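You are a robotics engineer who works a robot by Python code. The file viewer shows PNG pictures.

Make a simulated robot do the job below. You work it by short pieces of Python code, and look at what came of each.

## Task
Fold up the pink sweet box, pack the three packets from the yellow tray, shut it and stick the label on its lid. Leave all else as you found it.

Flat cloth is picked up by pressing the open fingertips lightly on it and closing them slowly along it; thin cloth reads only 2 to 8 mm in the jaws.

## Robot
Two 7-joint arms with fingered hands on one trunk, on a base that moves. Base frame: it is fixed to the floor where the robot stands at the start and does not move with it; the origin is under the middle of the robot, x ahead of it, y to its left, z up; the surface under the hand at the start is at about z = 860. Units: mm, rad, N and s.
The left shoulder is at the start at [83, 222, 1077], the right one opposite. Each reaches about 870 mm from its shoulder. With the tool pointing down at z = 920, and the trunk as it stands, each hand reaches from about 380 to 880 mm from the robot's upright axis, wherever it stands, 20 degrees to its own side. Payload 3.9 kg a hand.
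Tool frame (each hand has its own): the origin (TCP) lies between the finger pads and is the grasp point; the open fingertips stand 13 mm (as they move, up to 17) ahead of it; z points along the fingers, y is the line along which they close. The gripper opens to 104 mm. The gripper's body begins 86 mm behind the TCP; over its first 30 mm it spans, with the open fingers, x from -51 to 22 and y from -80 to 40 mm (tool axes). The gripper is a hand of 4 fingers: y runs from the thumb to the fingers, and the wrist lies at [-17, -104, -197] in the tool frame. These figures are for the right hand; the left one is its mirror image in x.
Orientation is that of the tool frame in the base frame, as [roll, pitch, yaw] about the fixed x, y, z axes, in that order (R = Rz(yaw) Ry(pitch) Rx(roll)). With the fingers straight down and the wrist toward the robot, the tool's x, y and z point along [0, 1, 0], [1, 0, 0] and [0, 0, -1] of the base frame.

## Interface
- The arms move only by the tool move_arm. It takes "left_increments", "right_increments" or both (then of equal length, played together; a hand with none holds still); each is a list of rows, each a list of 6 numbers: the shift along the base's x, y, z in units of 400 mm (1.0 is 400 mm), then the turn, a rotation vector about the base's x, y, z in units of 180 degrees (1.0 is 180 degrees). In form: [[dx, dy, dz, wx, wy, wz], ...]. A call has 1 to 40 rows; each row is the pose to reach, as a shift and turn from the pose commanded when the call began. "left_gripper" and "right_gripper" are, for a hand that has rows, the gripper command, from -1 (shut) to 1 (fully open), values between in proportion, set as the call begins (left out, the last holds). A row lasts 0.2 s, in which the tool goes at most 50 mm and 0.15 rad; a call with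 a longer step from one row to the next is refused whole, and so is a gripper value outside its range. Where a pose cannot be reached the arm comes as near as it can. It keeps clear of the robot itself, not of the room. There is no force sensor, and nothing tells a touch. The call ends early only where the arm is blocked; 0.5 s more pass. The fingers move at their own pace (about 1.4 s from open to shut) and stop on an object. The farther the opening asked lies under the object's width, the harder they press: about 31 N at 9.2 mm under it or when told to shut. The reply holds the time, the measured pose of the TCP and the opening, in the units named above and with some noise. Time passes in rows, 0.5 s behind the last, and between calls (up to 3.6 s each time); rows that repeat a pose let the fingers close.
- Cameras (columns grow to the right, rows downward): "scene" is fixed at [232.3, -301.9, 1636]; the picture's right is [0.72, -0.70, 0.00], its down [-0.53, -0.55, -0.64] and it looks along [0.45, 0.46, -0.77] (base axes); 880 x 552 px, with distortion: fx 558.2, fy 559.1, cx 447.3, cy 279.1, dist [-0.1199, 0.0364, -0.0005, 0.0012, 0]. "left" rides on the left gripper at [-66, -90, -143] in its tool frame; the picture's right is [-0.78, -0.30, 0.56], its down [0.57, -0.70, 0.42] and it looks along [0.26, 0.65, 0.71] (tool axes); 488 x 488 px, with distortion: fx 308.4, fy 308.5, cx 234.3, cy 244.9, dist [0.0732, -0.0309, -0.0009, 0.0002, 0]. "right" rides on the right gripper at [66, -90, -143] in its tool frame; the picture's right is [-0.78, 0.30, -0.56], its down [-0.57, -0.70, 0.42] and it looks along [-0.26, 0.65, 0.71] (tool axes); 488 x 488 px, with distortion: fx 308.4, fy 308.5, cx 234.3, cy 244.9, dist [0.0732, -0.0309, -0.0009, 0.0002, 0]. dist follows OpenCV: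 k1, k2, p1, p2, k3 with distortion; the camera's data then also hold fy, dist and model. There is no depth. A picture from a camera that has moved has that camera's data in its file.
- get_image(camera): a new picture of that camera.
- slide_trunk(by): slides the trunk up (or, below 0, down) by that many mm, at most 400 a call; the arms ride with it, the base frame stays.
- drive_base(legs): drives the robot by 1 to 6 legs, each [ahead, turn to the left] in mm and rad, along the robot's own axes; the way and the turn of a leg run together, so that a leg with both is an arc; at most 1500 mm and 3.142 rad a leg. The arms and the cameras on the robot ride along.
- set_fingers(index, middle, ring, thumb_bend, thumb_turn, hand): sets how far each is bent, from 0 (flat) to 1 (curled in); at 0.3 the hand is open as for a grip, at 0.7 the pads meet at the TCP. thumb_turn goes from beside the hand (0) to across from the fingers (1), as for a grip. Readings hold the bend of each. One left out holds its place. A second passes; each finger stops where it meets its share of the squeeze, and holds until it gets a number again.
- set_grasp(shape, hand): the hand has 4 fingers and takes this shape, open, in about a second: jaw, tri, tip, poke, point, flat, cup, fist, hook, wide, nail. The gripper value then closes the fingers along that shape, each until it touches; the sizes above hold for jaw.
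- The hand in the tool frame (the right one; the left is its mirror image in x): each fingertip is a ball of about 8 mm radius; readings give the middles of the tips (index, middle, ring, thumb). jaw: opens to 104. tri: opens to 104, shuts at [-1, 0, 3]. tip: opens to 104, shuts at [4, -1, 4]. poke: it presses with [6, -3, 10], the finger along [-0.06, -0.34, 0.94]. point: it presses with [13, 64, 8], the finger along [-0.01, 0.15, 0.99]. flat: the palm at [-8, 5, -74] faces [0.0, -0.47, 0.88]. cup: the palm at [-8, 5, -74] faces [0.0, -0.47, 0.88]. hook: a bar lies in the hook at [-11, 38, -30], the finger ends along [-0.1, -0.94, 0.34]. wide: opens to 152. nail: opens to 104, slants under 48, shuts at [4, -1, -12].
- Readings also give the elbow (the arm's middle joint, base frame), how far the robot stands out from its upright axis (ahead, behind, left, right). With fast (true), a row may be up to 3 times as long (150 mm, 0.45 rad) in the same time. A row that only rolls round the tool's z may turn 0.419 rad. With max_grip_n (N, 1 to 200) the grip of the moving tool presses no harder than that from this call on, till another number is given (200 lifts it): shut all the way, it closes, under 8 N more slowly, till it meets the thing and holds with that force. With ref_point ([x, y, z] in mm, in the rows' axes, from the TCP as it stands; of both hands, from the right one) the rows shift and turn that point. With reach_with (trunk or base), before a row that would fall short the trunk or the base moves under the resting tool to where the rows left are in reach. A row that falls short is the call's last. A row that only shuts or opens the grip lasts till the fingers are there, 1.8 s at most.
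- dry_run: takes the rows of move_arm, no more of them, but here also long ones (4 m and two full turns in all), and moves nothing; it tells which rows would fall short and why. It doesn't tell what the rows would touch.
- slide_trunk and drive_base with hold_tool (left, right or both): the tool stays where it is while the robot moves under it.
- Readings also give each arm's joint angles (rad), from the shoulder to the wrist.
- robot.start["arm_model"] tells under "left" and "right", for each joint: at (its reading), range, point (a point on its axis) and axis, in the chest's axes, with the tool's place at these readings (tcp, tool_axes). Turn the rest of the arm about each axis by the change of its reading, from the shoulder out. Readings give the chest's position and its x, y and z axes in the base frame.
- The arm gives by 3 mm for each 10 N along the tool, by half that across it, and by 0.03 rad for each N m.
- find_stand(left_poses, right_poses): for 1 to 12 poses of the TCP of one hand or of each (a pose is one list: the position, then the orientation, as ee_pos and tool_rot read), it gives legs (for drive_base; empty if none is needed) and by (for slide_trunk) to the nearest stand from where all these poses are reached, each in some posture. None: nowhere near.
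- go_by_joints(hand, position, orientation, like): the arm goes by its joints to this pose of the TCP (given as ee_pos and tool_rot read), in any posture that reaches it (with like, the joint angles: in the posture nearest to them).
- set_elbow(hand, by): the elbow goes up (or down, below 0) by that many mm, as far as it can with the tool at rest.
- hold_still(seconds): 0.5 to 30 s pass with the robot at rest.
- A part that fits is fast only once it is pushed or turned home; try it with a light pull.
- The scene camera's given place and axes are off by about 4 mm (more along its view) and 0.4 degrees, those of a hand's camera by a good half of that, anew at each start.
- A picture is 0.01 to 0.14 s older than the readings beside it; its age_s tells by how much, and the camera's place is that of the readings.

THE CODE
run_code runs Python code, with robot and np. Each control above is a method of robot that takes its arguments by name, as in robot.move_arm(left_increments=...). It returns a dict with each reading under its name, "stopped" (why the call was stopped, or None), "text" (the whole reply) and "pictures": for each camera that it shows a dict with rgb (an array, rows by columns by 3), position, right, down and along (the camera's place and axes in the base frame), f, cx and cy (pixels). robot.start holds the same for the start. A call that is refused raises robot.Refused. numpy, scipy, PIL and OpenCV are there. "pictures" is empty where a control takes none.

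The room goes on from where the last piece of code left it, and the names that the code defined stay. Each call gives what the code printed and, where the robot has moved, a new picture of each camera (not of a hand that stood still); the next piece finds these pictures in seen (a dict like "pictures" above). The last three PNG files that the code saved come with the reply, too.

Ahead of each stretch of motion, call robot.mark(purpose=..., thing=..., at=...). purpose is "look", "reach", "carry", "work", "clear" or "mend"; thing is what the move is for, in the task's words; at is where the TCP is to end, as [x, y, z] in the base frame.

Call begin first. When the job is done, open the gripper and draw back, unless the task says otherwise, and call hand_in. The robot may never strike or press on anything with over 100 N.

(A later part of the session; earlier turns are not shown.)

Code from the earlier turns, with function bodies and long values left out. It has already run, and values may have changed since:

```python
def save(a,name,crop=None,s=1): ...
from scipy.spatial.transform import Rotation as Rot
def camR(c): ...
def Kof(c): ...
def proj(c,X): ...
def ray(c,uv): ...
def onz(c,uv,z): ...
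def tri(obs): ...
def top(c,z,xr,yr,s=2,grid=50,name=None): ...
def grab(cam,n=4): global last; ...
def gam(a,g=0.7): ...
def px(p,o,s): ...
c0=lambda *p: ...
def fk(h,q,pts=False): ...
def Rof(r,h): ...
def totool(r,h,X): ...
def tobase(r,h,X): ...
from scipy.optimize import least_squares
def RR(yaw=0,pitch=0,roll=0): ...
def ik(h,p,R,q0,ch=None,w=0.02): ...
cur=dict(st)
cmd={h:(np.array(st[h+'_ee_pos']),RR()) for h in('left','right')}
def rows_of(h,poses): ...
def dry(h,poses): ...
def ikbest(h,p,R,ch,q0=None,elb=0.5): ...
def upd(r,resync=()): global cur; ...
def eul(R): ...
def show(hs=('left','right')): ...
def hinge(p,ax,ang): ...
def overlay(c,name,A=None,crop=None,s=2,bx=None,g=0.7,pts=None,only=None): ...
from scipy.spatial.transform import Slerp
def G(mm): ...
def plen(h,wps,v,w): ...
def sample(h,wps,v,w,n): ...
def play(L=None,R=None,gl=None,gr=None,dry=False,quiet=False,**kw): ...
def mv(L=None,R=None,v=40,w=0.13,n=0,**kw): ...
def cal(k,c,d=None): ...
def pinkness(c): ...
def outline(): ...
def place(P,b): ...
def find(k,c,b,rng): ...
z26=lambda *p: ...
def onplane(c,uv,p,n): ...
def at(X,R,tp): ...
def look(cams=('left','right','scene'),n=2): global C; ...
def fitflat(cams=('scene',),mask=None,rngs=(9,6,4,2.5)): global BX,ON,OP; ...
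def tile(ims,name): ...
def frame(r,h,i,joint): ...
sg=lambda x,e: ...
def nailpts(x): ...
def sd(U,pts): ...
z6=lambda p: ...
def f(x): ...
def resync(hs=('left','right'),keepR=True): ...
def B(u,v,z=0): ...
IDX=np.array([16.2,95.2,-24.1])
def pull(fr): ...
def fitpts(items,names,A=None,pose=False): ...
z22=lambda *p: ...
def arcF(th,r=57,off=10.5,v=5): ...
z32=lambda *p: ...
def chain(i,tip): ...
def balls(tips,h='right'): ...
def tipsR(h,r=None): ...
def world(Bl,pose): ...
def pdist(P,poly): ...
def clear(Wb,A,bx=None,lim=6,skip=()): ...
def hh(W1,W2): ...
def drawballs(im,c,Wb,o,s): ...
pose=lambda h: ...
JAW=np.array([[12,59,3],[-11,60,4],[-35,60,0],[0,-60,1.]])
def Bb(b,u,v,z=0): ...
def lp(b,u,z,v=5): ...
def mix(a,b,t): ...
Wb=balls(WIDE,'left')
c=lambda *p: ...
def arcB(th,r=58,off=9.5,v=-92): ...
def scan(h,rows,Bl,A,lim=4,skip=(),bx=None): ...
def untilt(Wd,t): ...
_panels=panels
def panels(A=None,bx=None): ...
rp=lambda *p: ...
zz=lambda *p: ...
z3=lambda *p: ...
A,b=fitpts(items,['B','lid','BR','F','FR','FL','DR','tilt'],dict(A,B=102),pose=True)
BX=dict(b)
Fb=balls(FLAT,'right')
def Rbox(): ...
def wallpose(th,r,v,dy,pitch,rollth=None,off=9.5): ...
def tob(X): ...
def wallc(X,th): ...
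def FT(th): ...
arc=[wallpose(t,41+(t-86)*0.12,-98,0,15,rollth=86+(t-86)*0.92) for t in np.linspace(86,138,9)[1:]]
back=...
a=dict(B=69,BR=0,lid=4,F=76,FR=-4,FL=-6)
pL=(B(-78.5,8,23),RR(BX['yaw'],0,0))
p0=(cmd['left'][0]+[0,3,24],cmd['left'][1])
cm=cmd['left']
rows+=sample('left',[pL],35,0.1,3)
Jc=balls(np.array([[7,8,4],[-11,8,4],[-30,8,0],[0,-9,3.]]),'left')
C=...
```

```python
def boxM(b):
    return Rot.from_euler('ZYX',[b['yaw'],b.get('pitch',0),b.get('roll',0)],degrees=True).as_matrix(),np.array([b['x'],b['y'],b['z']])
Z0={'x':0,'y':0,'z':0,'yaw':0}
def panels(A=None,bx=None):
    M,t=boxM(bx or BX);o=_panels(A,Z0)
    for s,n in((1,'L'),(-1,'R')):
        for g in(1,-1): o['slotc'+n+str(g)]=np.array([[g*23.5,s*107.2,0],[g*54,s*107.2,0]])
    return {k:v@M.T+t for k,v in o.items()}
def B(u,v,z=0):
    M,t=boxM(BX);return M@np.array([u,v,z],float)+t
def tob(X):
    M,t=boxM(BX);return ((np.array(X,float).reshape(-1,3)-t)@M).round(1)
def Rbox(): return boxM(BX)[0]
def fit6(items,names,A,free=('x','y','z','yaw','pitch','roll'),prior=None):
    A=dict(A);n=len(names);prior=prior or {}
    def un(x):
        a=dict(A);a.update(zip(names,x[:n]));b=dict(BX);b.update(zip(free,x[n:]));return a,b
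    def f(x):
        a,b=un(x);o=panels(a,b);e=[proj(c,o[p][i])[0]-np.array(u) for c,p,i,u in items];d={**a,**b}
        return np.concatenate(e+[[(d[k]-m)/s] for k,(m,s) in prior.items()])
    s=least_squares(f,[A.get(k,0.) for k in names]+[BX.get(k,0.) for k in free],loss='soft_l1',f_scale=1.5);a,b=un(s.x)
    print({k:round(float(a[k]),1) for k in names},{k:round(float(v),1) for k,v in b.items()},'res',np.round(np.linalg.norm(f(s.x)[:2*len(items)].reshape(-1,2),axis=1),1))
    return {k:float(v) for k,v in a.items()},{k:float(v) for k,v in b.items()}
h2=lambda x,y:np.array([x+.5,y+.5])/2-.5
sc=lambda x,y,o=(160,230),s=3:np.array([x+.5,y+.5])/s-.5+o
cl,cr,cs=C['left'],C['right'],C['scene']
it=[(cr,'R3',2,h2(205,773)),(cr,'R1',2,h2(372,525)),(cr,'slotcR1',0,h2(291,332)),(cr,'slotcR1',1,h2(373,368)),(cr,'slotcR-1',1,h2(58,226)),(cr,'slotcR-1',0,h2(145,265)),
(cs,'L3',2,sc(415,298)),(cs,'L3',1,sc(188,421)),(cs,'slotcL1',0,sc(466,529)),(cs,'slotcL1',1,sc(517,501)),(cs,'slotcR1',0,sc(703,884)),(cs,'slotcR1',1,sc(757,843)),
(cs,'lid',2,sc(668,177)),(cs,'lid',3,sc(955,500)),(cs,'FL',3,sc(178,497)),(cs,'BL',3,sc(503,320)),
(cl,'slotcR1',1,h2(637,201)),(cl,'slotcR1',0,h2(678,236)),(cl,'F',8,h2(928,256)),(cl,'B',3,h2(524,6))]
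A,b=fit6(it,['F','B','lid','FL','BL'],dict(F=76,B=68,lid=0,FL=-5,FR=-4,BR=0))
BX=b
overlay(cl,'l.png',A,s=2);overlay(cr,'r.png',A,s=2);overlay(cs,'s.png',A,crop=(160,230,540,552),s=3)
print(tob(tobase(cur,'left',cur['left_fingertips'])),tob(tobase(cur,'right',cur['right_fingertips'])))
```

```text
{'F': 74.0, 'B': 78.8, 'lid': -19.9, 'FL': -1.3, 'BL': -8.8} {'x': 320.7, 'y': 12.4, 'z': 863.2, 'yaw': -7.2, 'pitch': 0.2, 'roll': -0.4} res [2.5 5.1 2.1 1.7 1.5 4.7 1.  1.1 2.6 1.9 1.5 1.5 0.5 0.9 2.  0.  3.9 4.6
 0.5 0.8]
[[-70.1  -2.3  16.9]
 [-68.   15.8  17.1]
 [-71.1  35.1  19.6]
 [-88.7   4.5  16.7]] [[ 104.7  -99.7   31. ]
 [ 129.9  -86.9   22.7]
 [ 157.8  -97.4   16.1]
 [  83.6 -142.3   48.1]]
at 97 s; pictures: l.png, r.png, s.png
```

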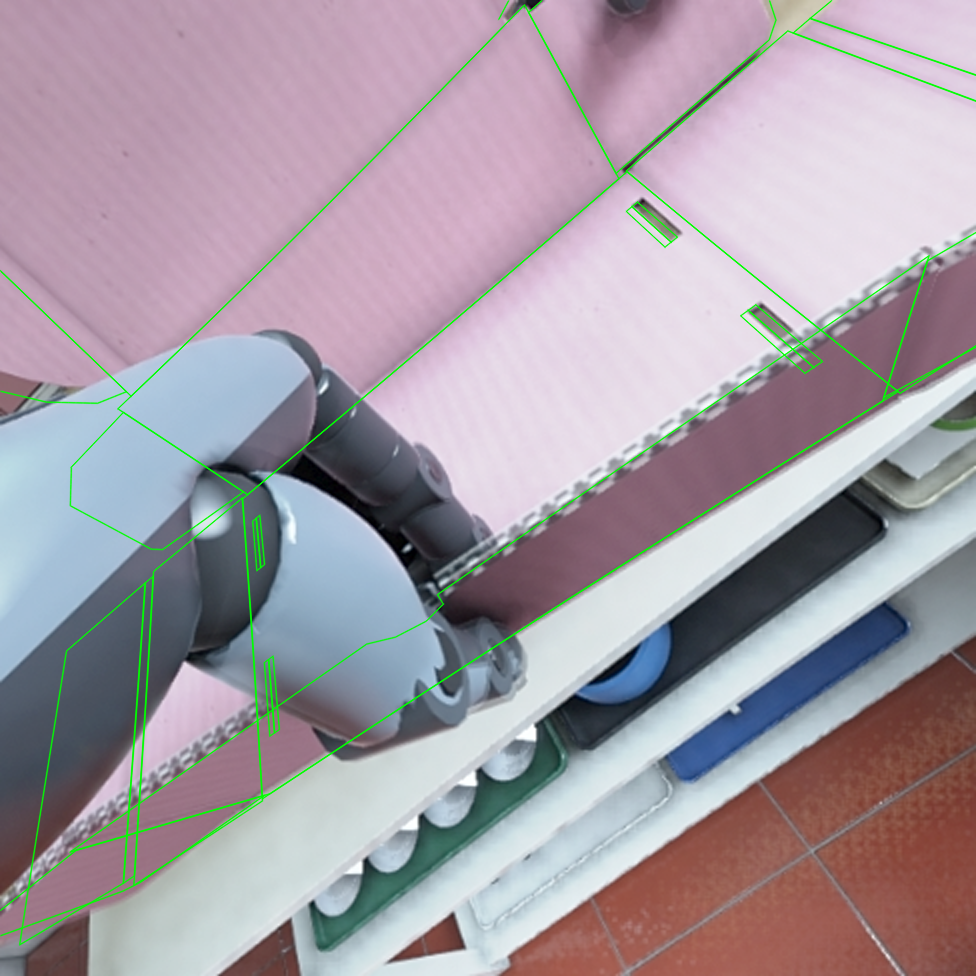

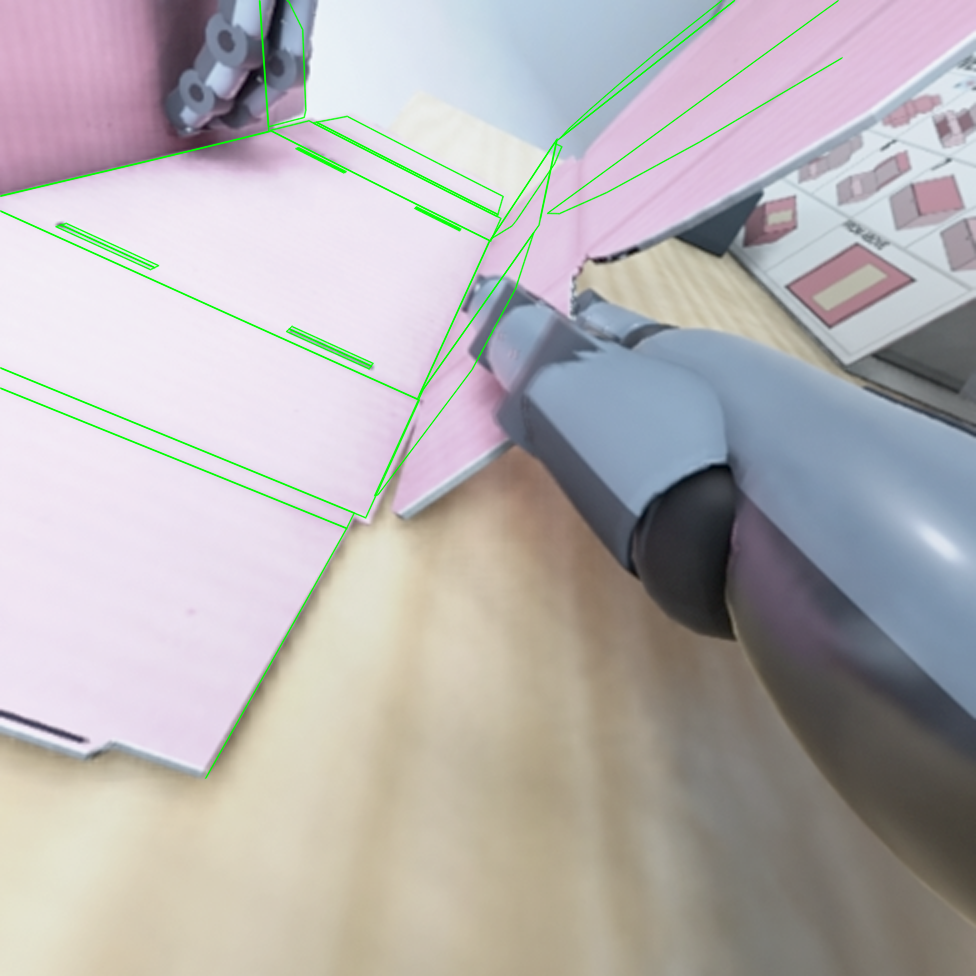

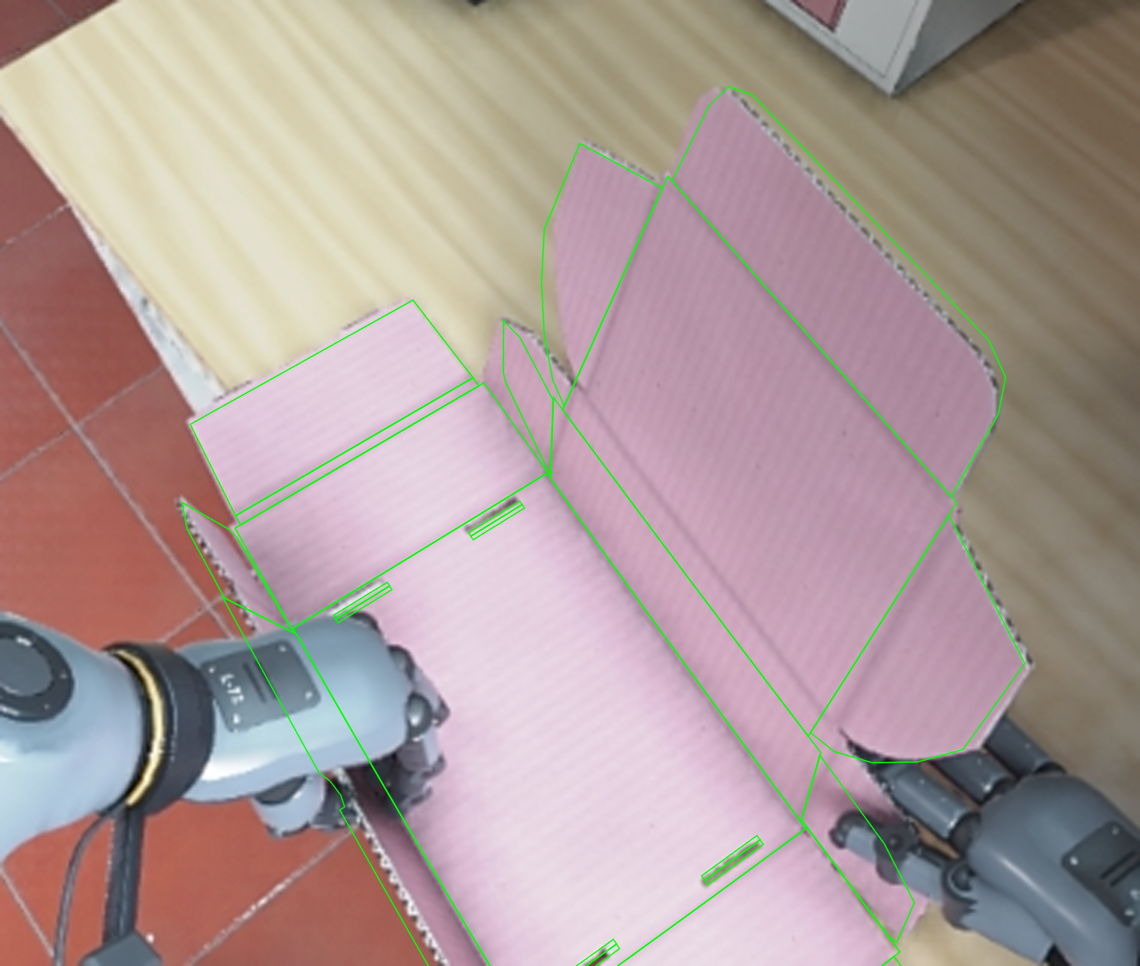

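```python
show();resync()
BX.update(pitch=0,roll=0,z=863)
Jb=balls(JAW,'right');JI=np.array([12,59,3.]);JR=np.array([-35,60,0.])
def RB(yaw=0,pitch=0,roll=0): return Rbox()@RR(yaw,pitch,roll)
R90=RB(90)
A=dict(F=75,B=68,lid=0,FL=-4,FR=-4,BR=20)
pj=at(B(114,-170,27),R90,JI)
out=sample('right',[pj],25,0.1,4)
scan('right',out,Fb,A,lim=3)
print('jaw');scan('right',[pj],Jb,A,lim=8)
s1=[at(B(u,v,26),R90,JR) for u,v in[(125,-172),(90,-168),(58,-156),(36,-130),(33,-104),(42,-80),(48,-72)]]
ret=[at(B(u,v,26),R90,JR) for u,v in[(36,-90),(26,-125),(10,-165),(-30,-196),(-75,-200),(-100,-192)]]
s2=[at(B(u,v,26),R90,JI) for u,v in[(-148,-168),(-115,-166),(-80,-164),(-50,-152),(-33,-125),(-33,-98),(-44,-76),(-48,-72)]]
Wl=world(balls(tipsR('left'),'left'),pose('left'))
for p in s1+ret+s2: print(hh(world(Jb,p),Wl),clear(world(Jb,p),A,lim=8,skip=('BR','FR')))
play(R=out+s1+ret+s2,dry=True)
for p in (pj,s1[-1],s2[0],s2[-1]): print(ikbest('right',p[0],p[1],np.array(cur['chest position']),cur['right_joint angles']))
```

```text
t 96.2 stopped None chest [-177.0, -0.5, 1223.0]
left [247.4, 26.6, 883.2] err [-0.1 -1.6 -2.8] [-0.002  0.002  0.001] gap 3.7 wide q [0.76, 0.87, -1.41, 2.33, 0.21, -1.46, 1.56]
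    tips [[-7.1, 4.4, 2.8], [11.0, 6.6, 2.7], [30.3, 3.6, 0.3], [-0.2, -14.1, 3.0]] bend [0.71, 0.71, 0.71, 0.66, 1.0]
    base [[250.9, 19.0, 880.4], [255.3, 36.7, 880.5], [254.6, 56.2, 882.8], [233.4, 28.1, 880.2]]
right [403.9, -183.8, 844.0] err [ 1.1  0.2 -1.1] [ 0.003 -0.002 -0.003] gap 95.8 flat q [0.81, 0.75, -0.99, 0.73, -0.87, 1.35, 1.57]
    tips [[15.9, 94.4, -24.2], [-10.7, 106.3, -19.6], [-39.3, 96.4, -23.6], [41.0, 56.3, -45.9]] bend [0.01, 0.0, 0.0, 0.7, 0.02]
    base [[412.3, -99.4, 894.6], [438.9, -89.9, 886.0], [465.2, -103.9, 879.4], [386.1, -138.9, 912.0]]
resync left [247.8  28.1 887. ] [247.4, 26.6, 883.2]
resync right [ 402.7 -183.5  845.7] [403.9, -183.8, 844.0]
right 0 {'BR': ('thumbT', -8.7)}
right 1 {'BR': ('thumbT', -7.5)}
right 2 {'BR': ('thumbT', 1.4)}
jaw
('indexT', 'index1', 195.3) {}
('indexT', 'index1', 173.1) {}
('middle2', 'index1', 148.5) {}
('middle2', 'index1', 115.3) {}
('middle2', 'index1', 91.4) {}
('index2', 'index1', 75.3) {}
('index2', 'index1', 71.8) {}
('indexT', 'index1', 81.2) {}
('middle2', 'index1', 106.5) {}
('middle2', 'index1', 139.3) {}
('middle2', 'index1', 166.2) {}
('middle1', 'cam', 152.6) {}
('middle0', 'cam', 138.2) {}
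('middle0', 'cam', 117.4) {}
('index0', 'cam', 125.2) {}
('middle2', 'index1', 133.2) {}
('middle2', 'index1', 122.9) {}
('middle2', 'index1', 100.8) {}
('middle2', 'index1', 75.9) {}
('middle2', 'index1', 51.6) {}
('middle2', 'index1', 46.4) {}
every row is in reach
(array([ 0.88593145,  1.0408486 , -1.07061757,  1.11837353, -1.03967454,
        1.1337076 ,  1.67299513]), np.float64(0.0006016256907832612), np.float64(0.0022741324620086135), np.float64(0.8734223965728309))
(array([ 0.86325738,  1.15739173, -1.17523463,  1.64861947, -1.19834244,
        0.84597965,  2.06283559]), np.float64(0.001766461662338198), np.float64(0.011665673908476462), np.float64(0.8646505293419653))
(array([ 0.20332088,  1.66670769, -0.78827566,  2.1736617 , -1.11402936,
        0.66568577,  1.88151516]), np.float64(0.005101019179254998), np.float64(0.018991877699869264), np.float64(0.3396083027469645))
(array([ 0.86352071,  1.26572464, -1.23614906,  1.84247772, -1.23262353,
        0.75139313,  2.15164   ]), np.float64(0.0024431711282788685), np.float64(0.017198628559631373), np.float64(0.6707922771345545))
at 97 s; pictures: scene
```

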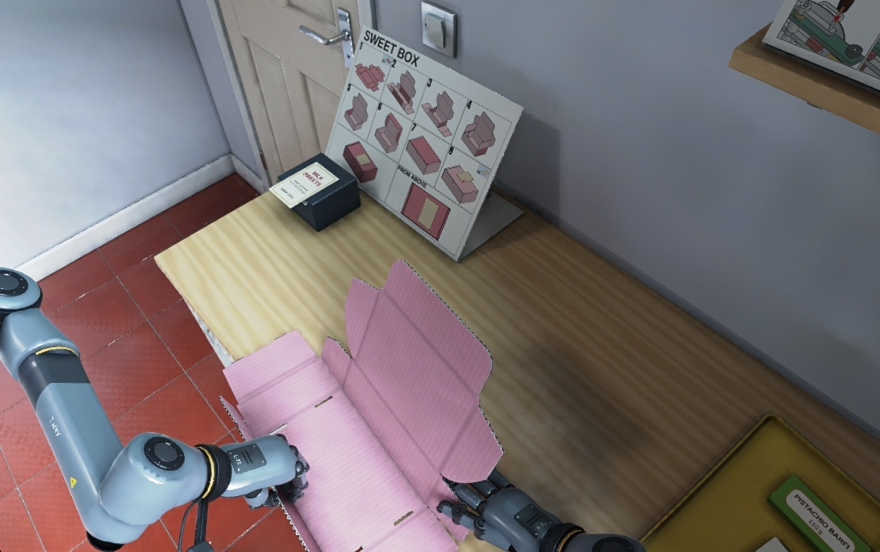

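```python
Rm=Slerp([0,1],Rot.from_matrix([cmd['right'][1],R90]))([0.3,0.65]).as_matrix()
pj=at(B(112,-172,27),R90,JI)
out=[at(B(99,-112,38),Rm[0],IDX),at(B(100,-126,48),Rm[1],IDX),pj]
print([round(Rot.from_matrix(a_[1]@b_[1].T).magnitude(),3) for a_,b_ in zip([cmd['right']]+out,out)])
scan('right',out,Fb,dict(A,B=68,BR=3),lim=3)
robot.mark(purpose='reach',thing='right back ear of the pink sweet box',at=[float(x) for x in pj[0].round(0)])
play(R=out,quiet=True)
r=robot.set_grasp(hand='right',shape='jaw'); upd(r); show(['right'])
C=look()
overlay(C['left'],'l.png',A,s=2);overlay(C['right'],'r.png',A,s=2);overlay(C['scene'],'s.png',A,crop=(160,230,540,552),s=3)
```

```text
[0.115, 0.134, 0.134]
right 0 {'B': ('indexT', 0.1), 'BR': ('index1', -1.7)}
right 1 {'BR': ('index2', -4.2)}
right 2 {'BR': ('index2', 2.3)}
t 98.7 stopped None chest [-178.5, -0.6, 1223.4]
right [416.0, -232.8, 891.2] err [ 1.2 -0.5 -1.8] [ 0.003 -0.     0.008] gap 97.4 jaw q [0.84, 1.03, -1.0, 1.11, -1.09, 1.17, 1.67]
    tips [[11.7, 59.7, 1.6], [-11.0, 63.5, 3.3], [-34.9, 62.7, -1.1], [7.7, -53.8, 3.1]] bend [0.3, 0.28, 0.28, 0.09, 0.93]
    base [[411.4, -172.1, 889.8], [434.4, -171.0, 888.1], [458.0, -174.6, 892.5], [402.0, -285.3, 888.0]]
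at 100 s; pictures: scene, right, l.png, r.png, s.png
```

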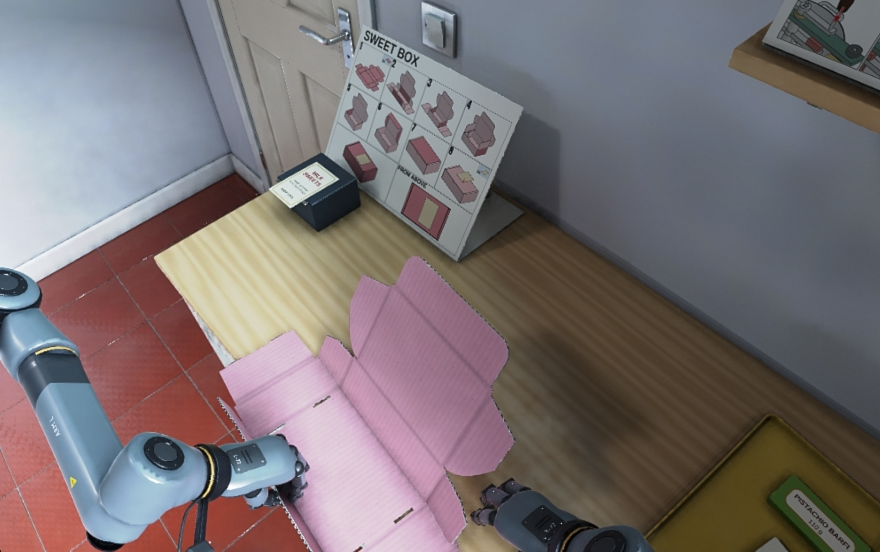

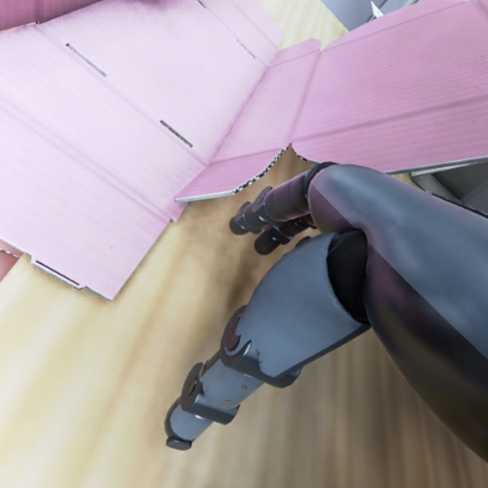

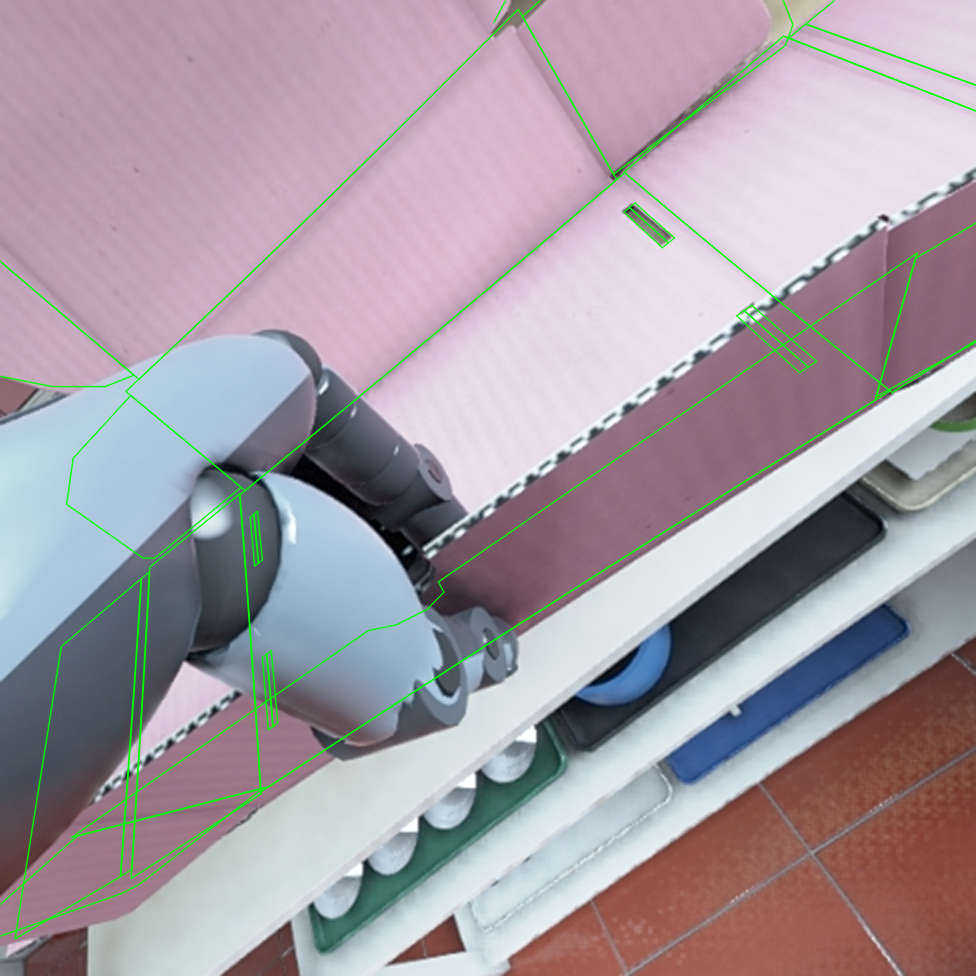

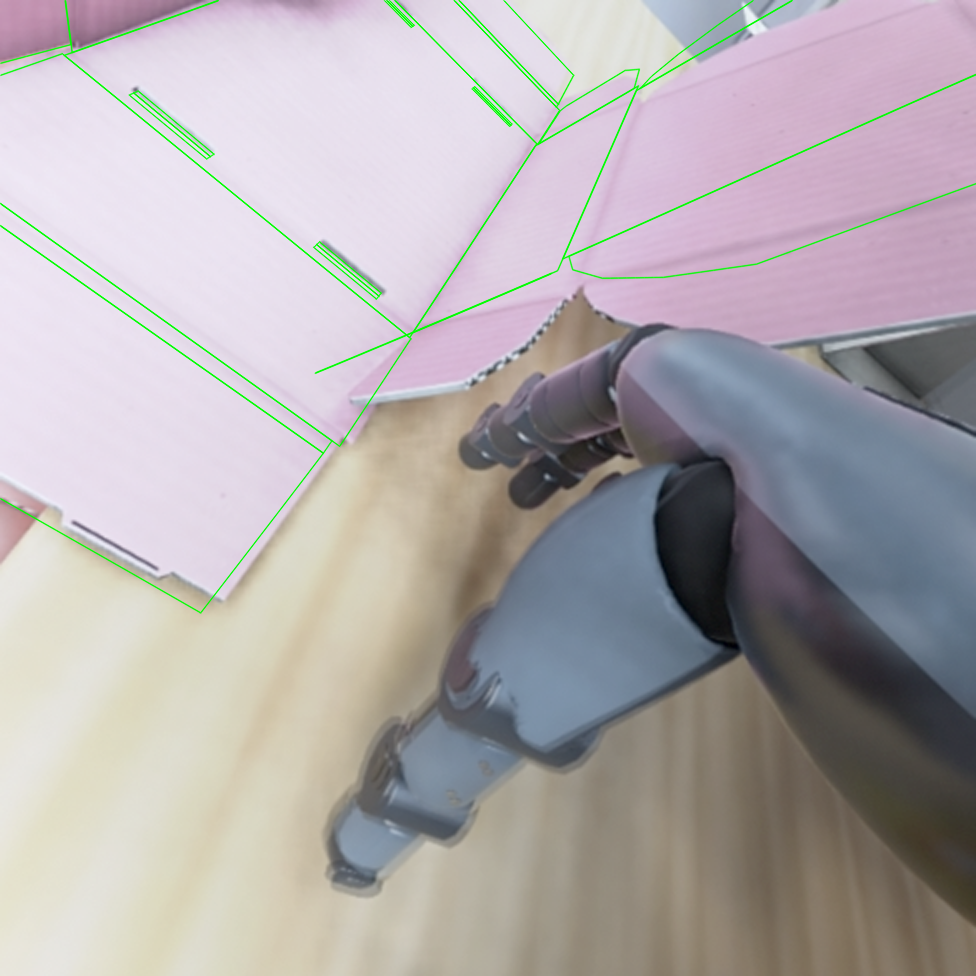

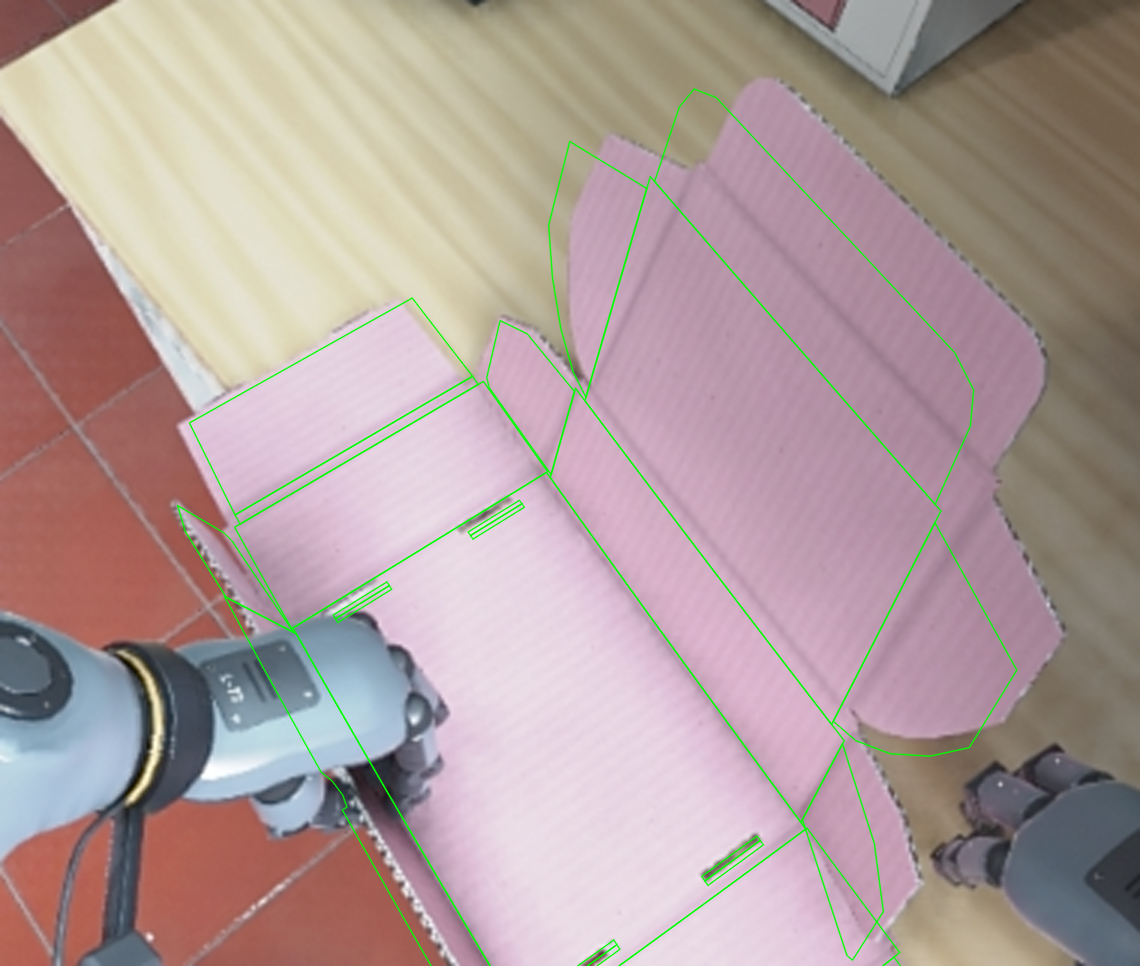

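```python
C=look()
cl,cr,cs=C['left'],C['right'],C['scene']
it=[(cr,'R3',2,h2(222,599)),(cr,'R1',2,h2(345,440)),(cr,'slotcR1',0,h2(321,243)),(cr,'slotcR1',1,h2(383,292)),(cr,'slotcR-1',1,h2(136,89)),(cr,'slotcR-1',0,h2(214,153)),(cr,'B',3,h2(578,293)),(cr,'BR',3,h2(468,386)),(cr,'BR',2,h2(352,401)),
(cs,'L3',2,sc(405,299)),(cs,'L3',1,sc(178,427)),(cs,'slotcL1',0,sc(460,529)),(cs,'slotcL1',1,sc(511,499)),(cs,'slotcR1',0,sc(703,879)),(cs,'slotcR1',1,sc(757,839)),
(cs,'lid',2,sc(703,167)),(cs,'lid',3,sc(995,470)),(cs,'FL',3,sc(173,502)),(cs,'BL',3,sc(503,316)),(cs,'B',3,sc(860,728)),(cs,'BR',3,sc(920,882)),
(cl,'slotcR1',1,h2(630,208)),(cl,'slotcR1',0,h2(671,241)),(cl,'F',8,h2(884,220))]
A,b=fit6(it,['F','B','lid','FL','BL','BR'],dict(F=80,B=60,lid=0,FL=-5,FR=-4,BR=10))
BX=b
overlay(cl,'l.png',A,s=2);overlay(cr,'r.png',A,s=2);overlay(cs,'s.png',A,crop=(160,230,540,552),s=3)
```

```text
{'F': 80.8, 'B': 57.3, 'lid': 0.9, 'FL': -4.6, 'BL': 0.2, 'BR': 10.1} {'x': 319.3, 'y': 13.7, 'z': 864.4, 'yaw': -6.2, 'pitch': -0.1, 'roll': -0.3} res [4.5 2.2 1.8 0.9 0.3 0.6 1.3 0.8 0.9 1.6 0.5 2.3 1.5 1.1 1.5 2.4 1.  1.
 0.2 2.1 1.4 4.1 4.7 0.3]
at 102 s; pictures: l.png, r.png, s.png
```

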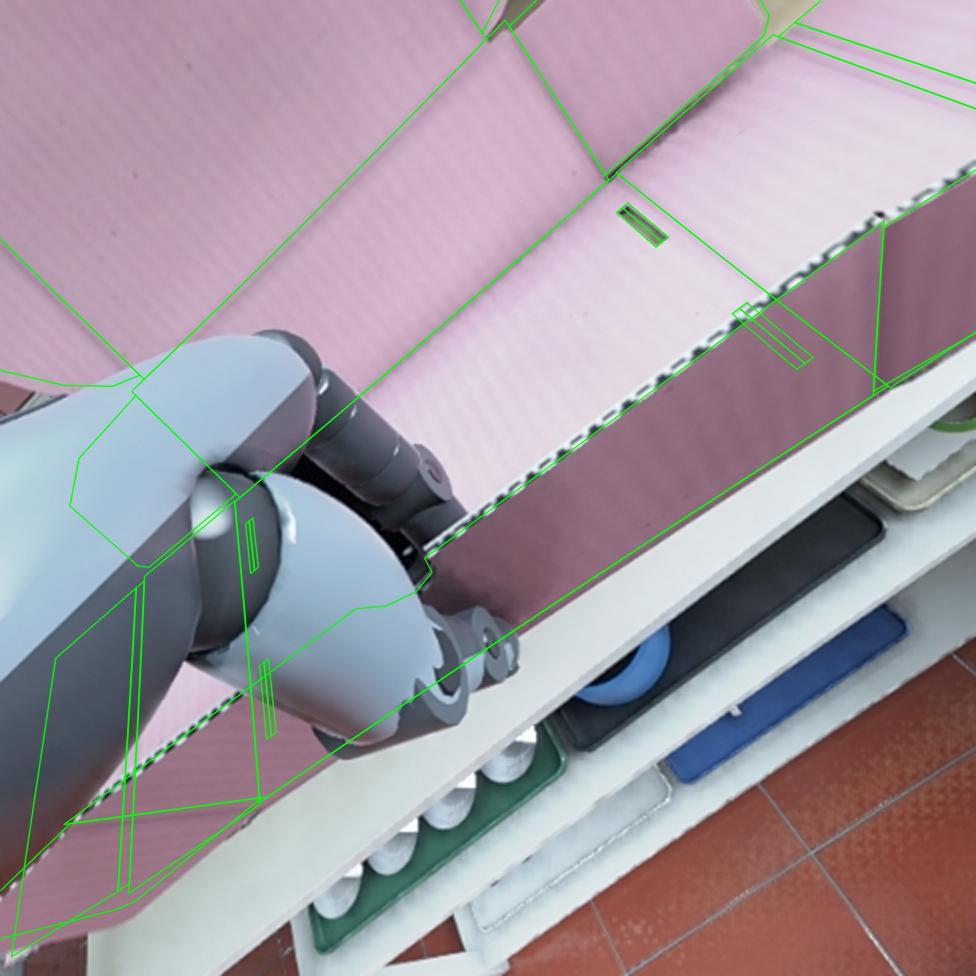

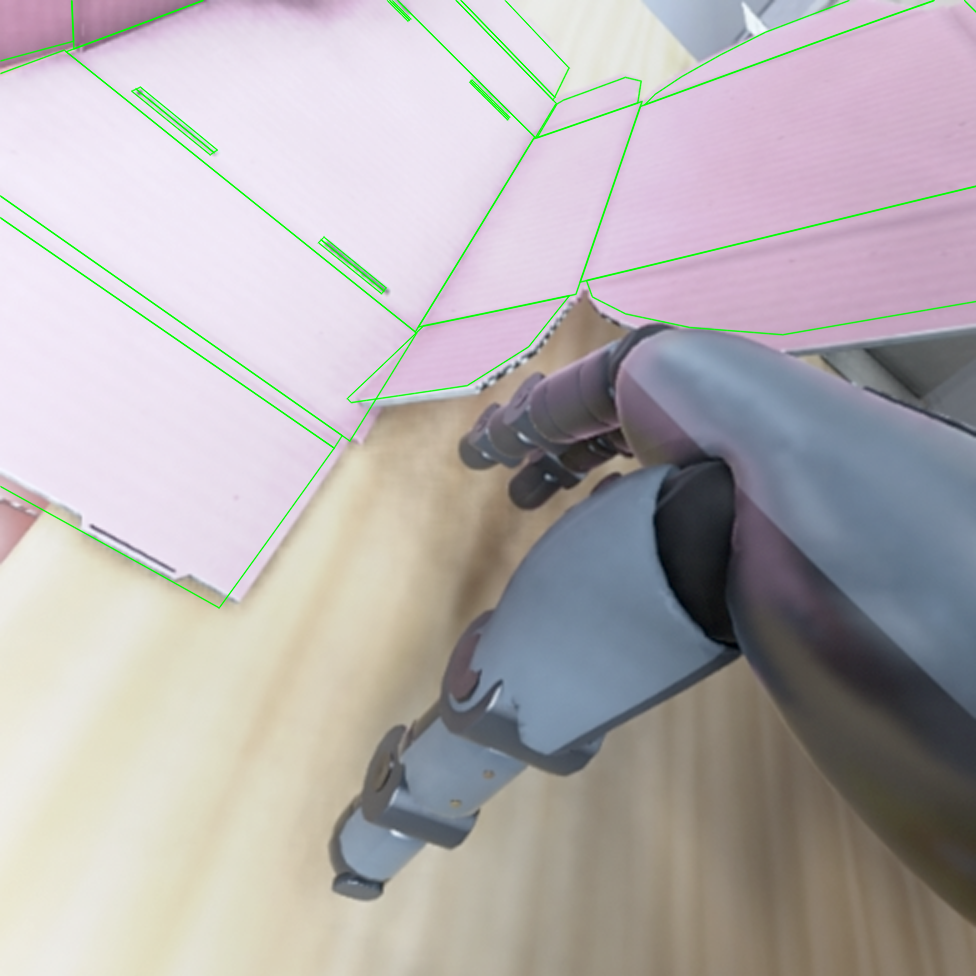

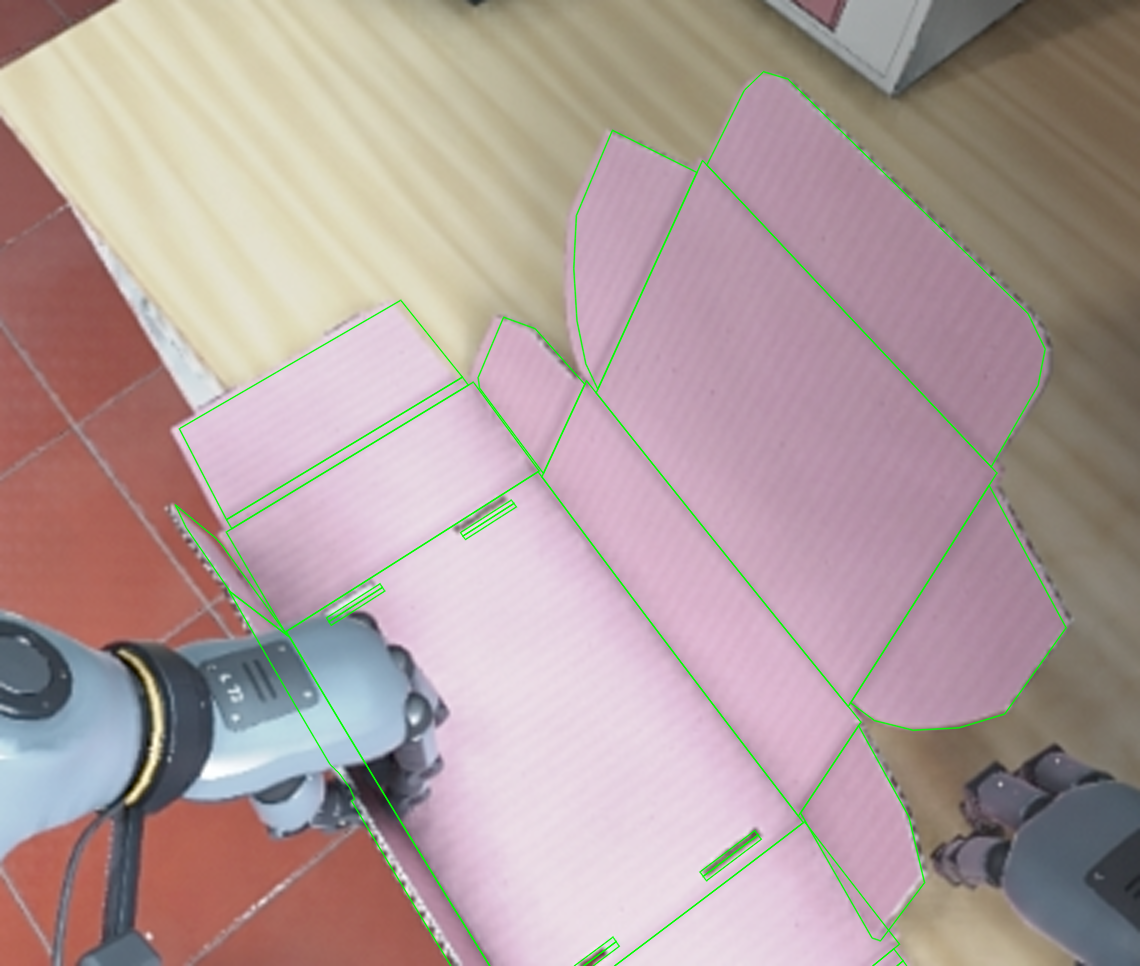

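```python
BX.update(pitch=0,roll=0,z=863.3,yaw=-5.7,y=14)
R90=RB(90)
s1=[at(B(u,v,21),R90,JR) for u,v in[(128,-168),(96,-166),(66,-158),(42,-138),(35,-112),(40,-88),(50,-70),(50,-70)]]
ret=[at(B(u,v,24),R90,JR) for u,v in[(38,-92),(28,-125),(14,-162),(-18,-192),(-60,-202),(-98,-194)]]
robot.mark(purpose='work',thing='right back ear of the pink sweet box',at=[float(x) for x in s1[-1][0].round(0)])
play(R=s1+ret); show(['left'])
C=look()
A=dict(A,BR=72,B=57)
overlay(C['left'],'l.png',A,s=2);overlay(C['right'],'r.png',A,s=2);overlay(C['scene'],'s.png',A,crop=(160,230,540,552),s=3)
```

```text
t 105.5 stopped None chest [-178.8, -0.4, 1223.3]
right [164.3, -223.7, 886.6] err [ 2.5  1.8 -0.7] [ 0.003 -0.004  0.006] gap 97.4 jaw q [0.2, 1.73, -0.83, 2.13, -0.96, 0.67, 1.67]
    tips [[11.6, 58.8, 2.7], [-11.1, 59.4, 4.1], [-35.2, 59.9, 1.6], [0.8, -60.0, 1.7]] bend [0.31, 0.3, 0.3, 0.08, 0.97]
    base [[158.3, -164.1, 884.1], [180.9, -165.6, 882.8], [204.9, -167.3, 885.4], [157.9, -283.4, 884.7]]
t 105.5 stopped None chest [-178.8, -0.4, 1223.3]
left [247.3, 26.8, 883.5] err [-0.5 -1.3 -3.5] [-0.002 -0.     0.001] gap 1.4 wide q [0.76, 0.87, -1.41, 2.33, 0.21, -1.46, 1.56]
    tips [[-7.8, 3.7, 2.8], [11.0, 3.5, 1.9], [29.3, 0.9, -1.4], [-0.6, -10.1, 3.0]] bend [0.71, 0.72, 0.72, 0.67, 1.0]
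    base [[250.0, 18.6, 880.7], [252.1, 37.3, 881.6], [251.7, 55.8, 884.8], [237.2, 27.4, 880.5]]
at 106 s; pictures: scene, right, l.png, r.png, s.png
```

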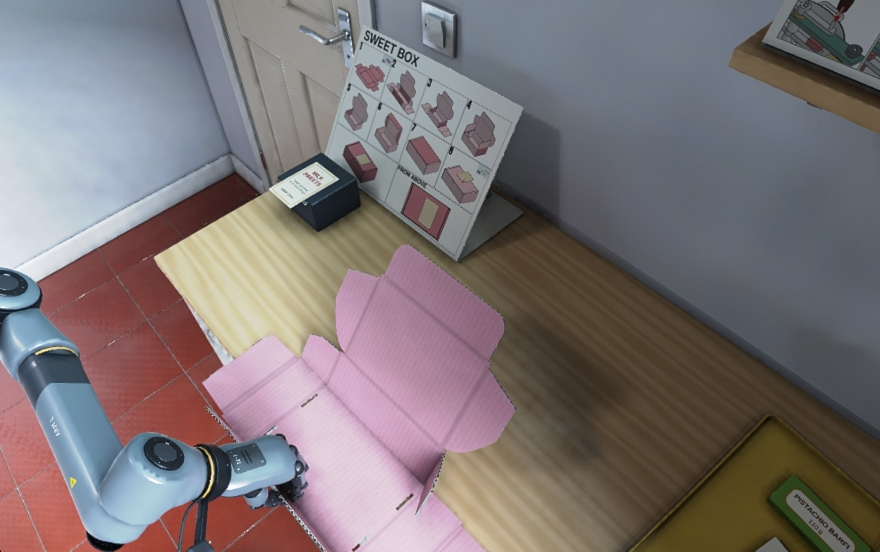

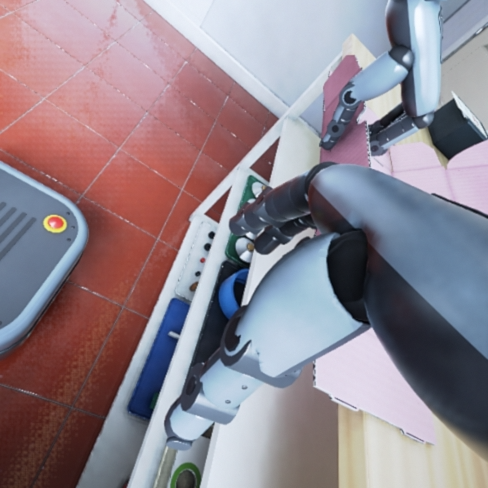

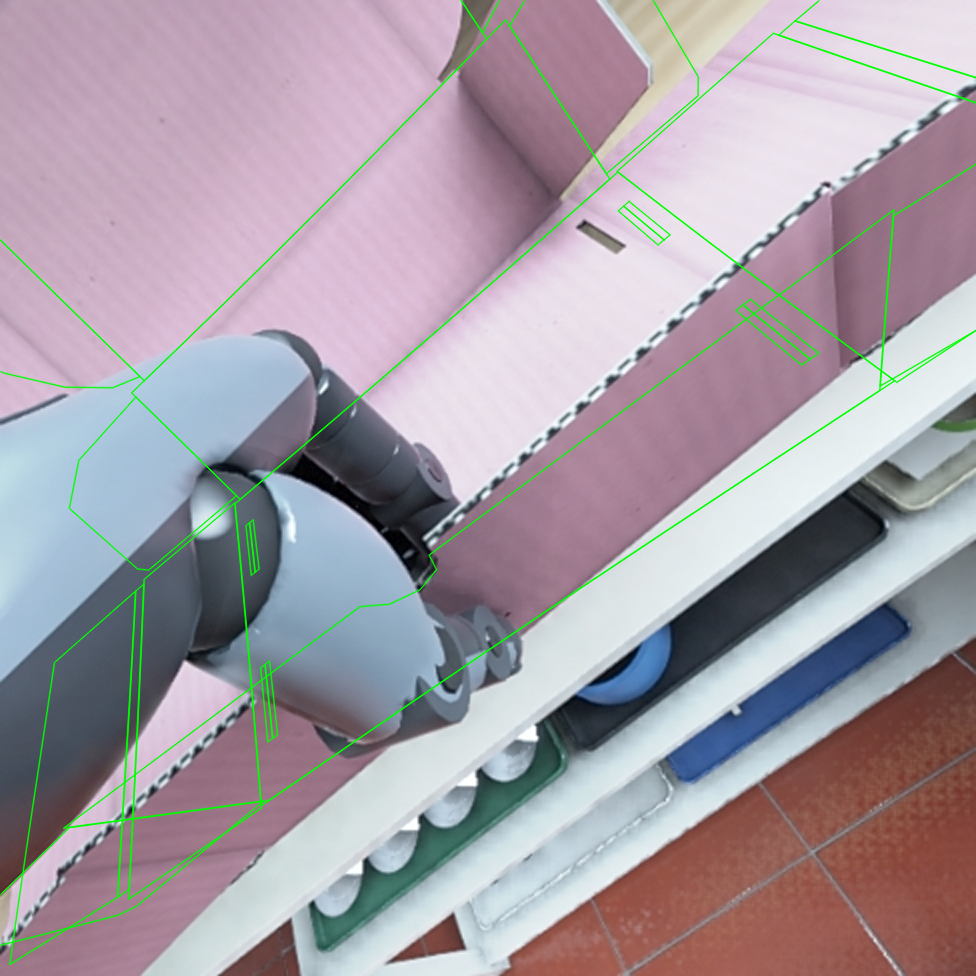

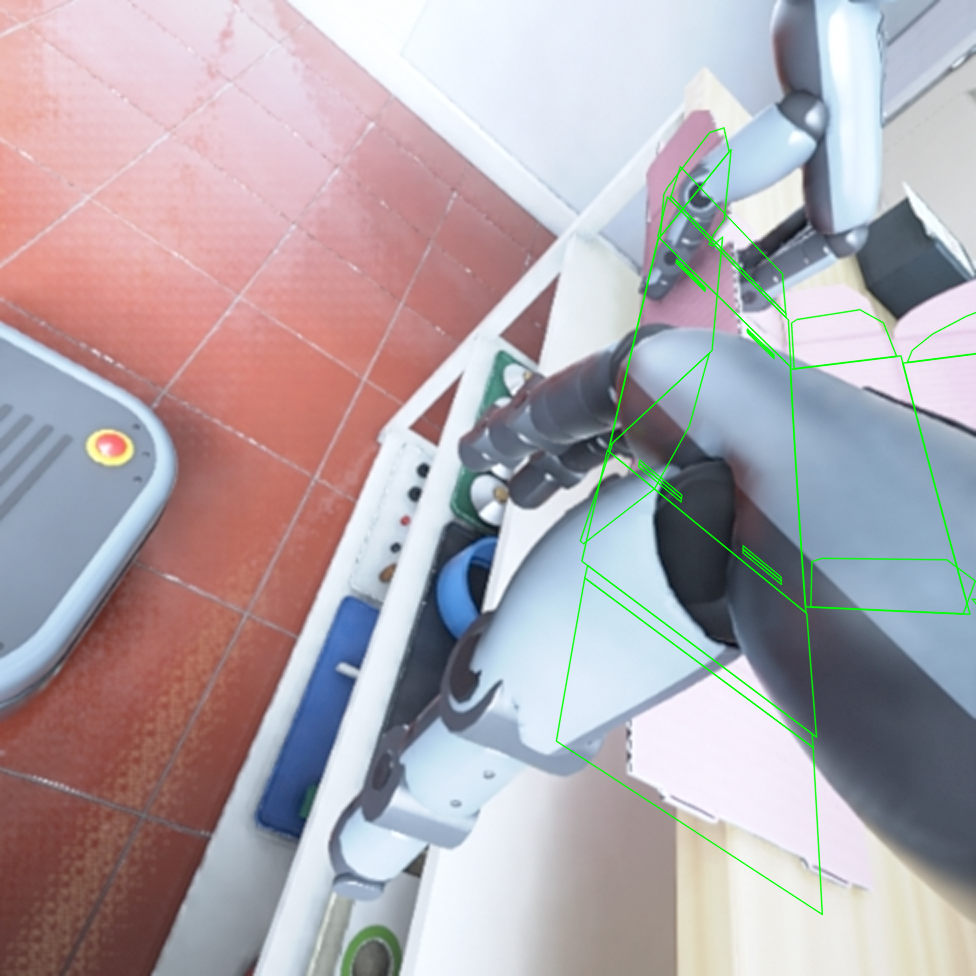

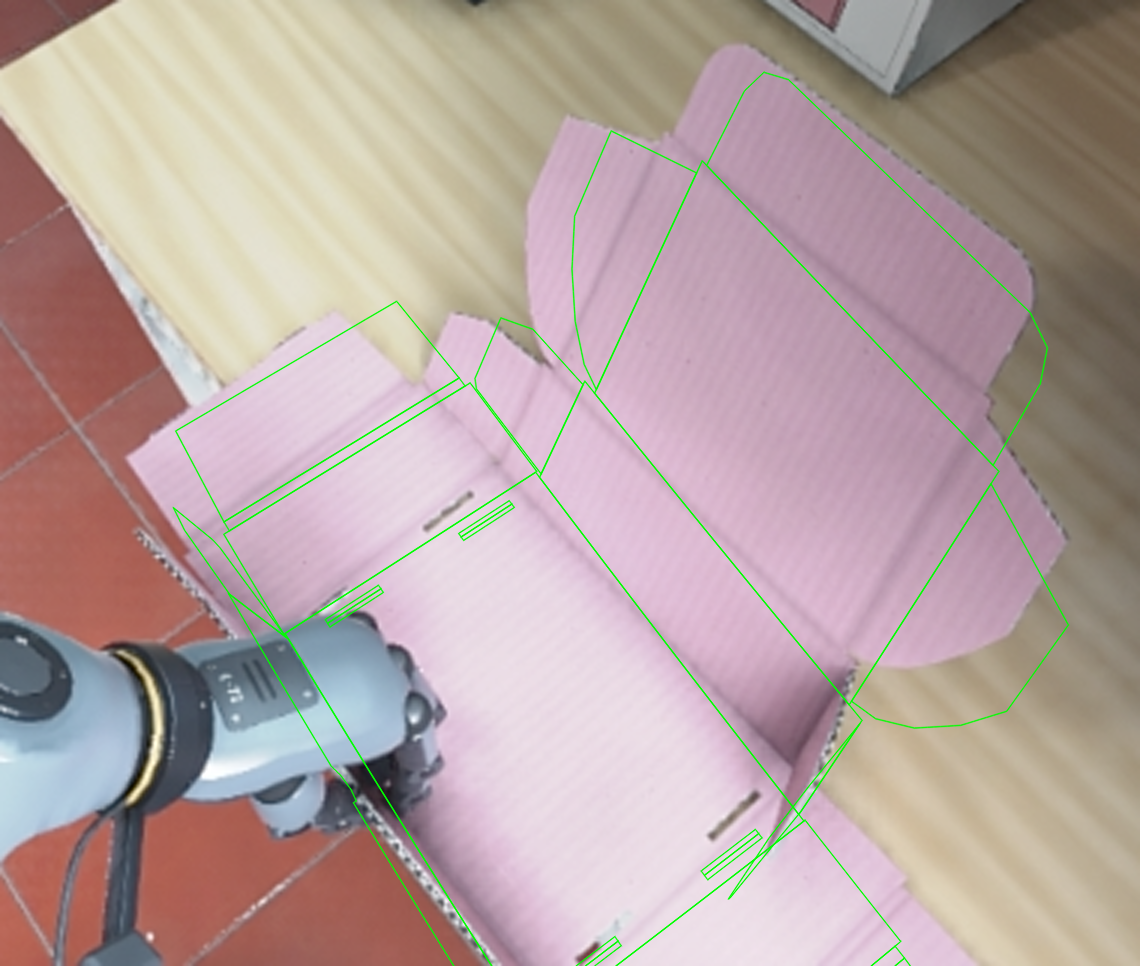

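```python
cl,cr,cs=C['left'],C['right'],C['scene']
it=[(cr,'R3',2,h2(870,890)),(cr,'R3',1,h2(632,772)),
(cs,'L3',2,sc(337,312)),(cs,'L3',1,sc(127,458)),(cs,'slotcL1',0,sc(425,529)),(cs,'slotcL1',1,sc(473,494)),(cs,'slotcR1',0,sc(710,838)),(cs,'slotcR1',1,sc(759,794)),(cs,'R1',2,sc(906,881)),
(cs,'lid',2,sc(670,134)),(cs,'lid',3,sc(990,396)),(cs,'FL',3,sc(136,530)),(cs,'BL',3,sc(456,313)),(cs,'B',3,sc(853,665)),(cs,'B',2,sc(548,364)),(cs,'BR',2,sc(768,852)),
(cl,'slotcR1',1,h2(580,224)),(cl,'slotcR1',0,h2(622,249)),(cl,'F',8,h2(830,192)),(cl,'BR',2,h2(651,70)),(cl,'BR',1,h2(650,84))]
A,b=fit6(it,['F','B','lid','FL','BL','BR'],A)
BX=b
overlay(cl,'l.png',A,s=2);overlay(cr,'r.png',A,s=2);overlay(cs,'s.png',A,crop=(160,230,540,552),s=3)
print(tob(tobase(cur,'left',cur['left_fingertips'])))
```

```text
{'F': 79.7, 'B': 54.2, 'lid': -2.4, 'FL': -4.6, 'BL': -1.5, 'BR': 62.4} {'x': 320.7, 'y': 23.8, 'z': 862.2, 'yaw': 0.6, 'pitch': 0.3, 'roll': -0.6} res [2.4 4.  1.2 1.3 2.6 2.  0.9 1.6 1.4 0.6 1.3 1.2 0.5 1.2 1.  2.8 2.2 2.7
 1.8 2.  0.8]
[[-70.8  -4.6  18.1]
 [-68.5  14.1  19.2]
 [-68.7  32.5  22.6]
 [-83.5   4.4  17.9]]
at 106 s; pictures: l.png, r.png, s.png
```

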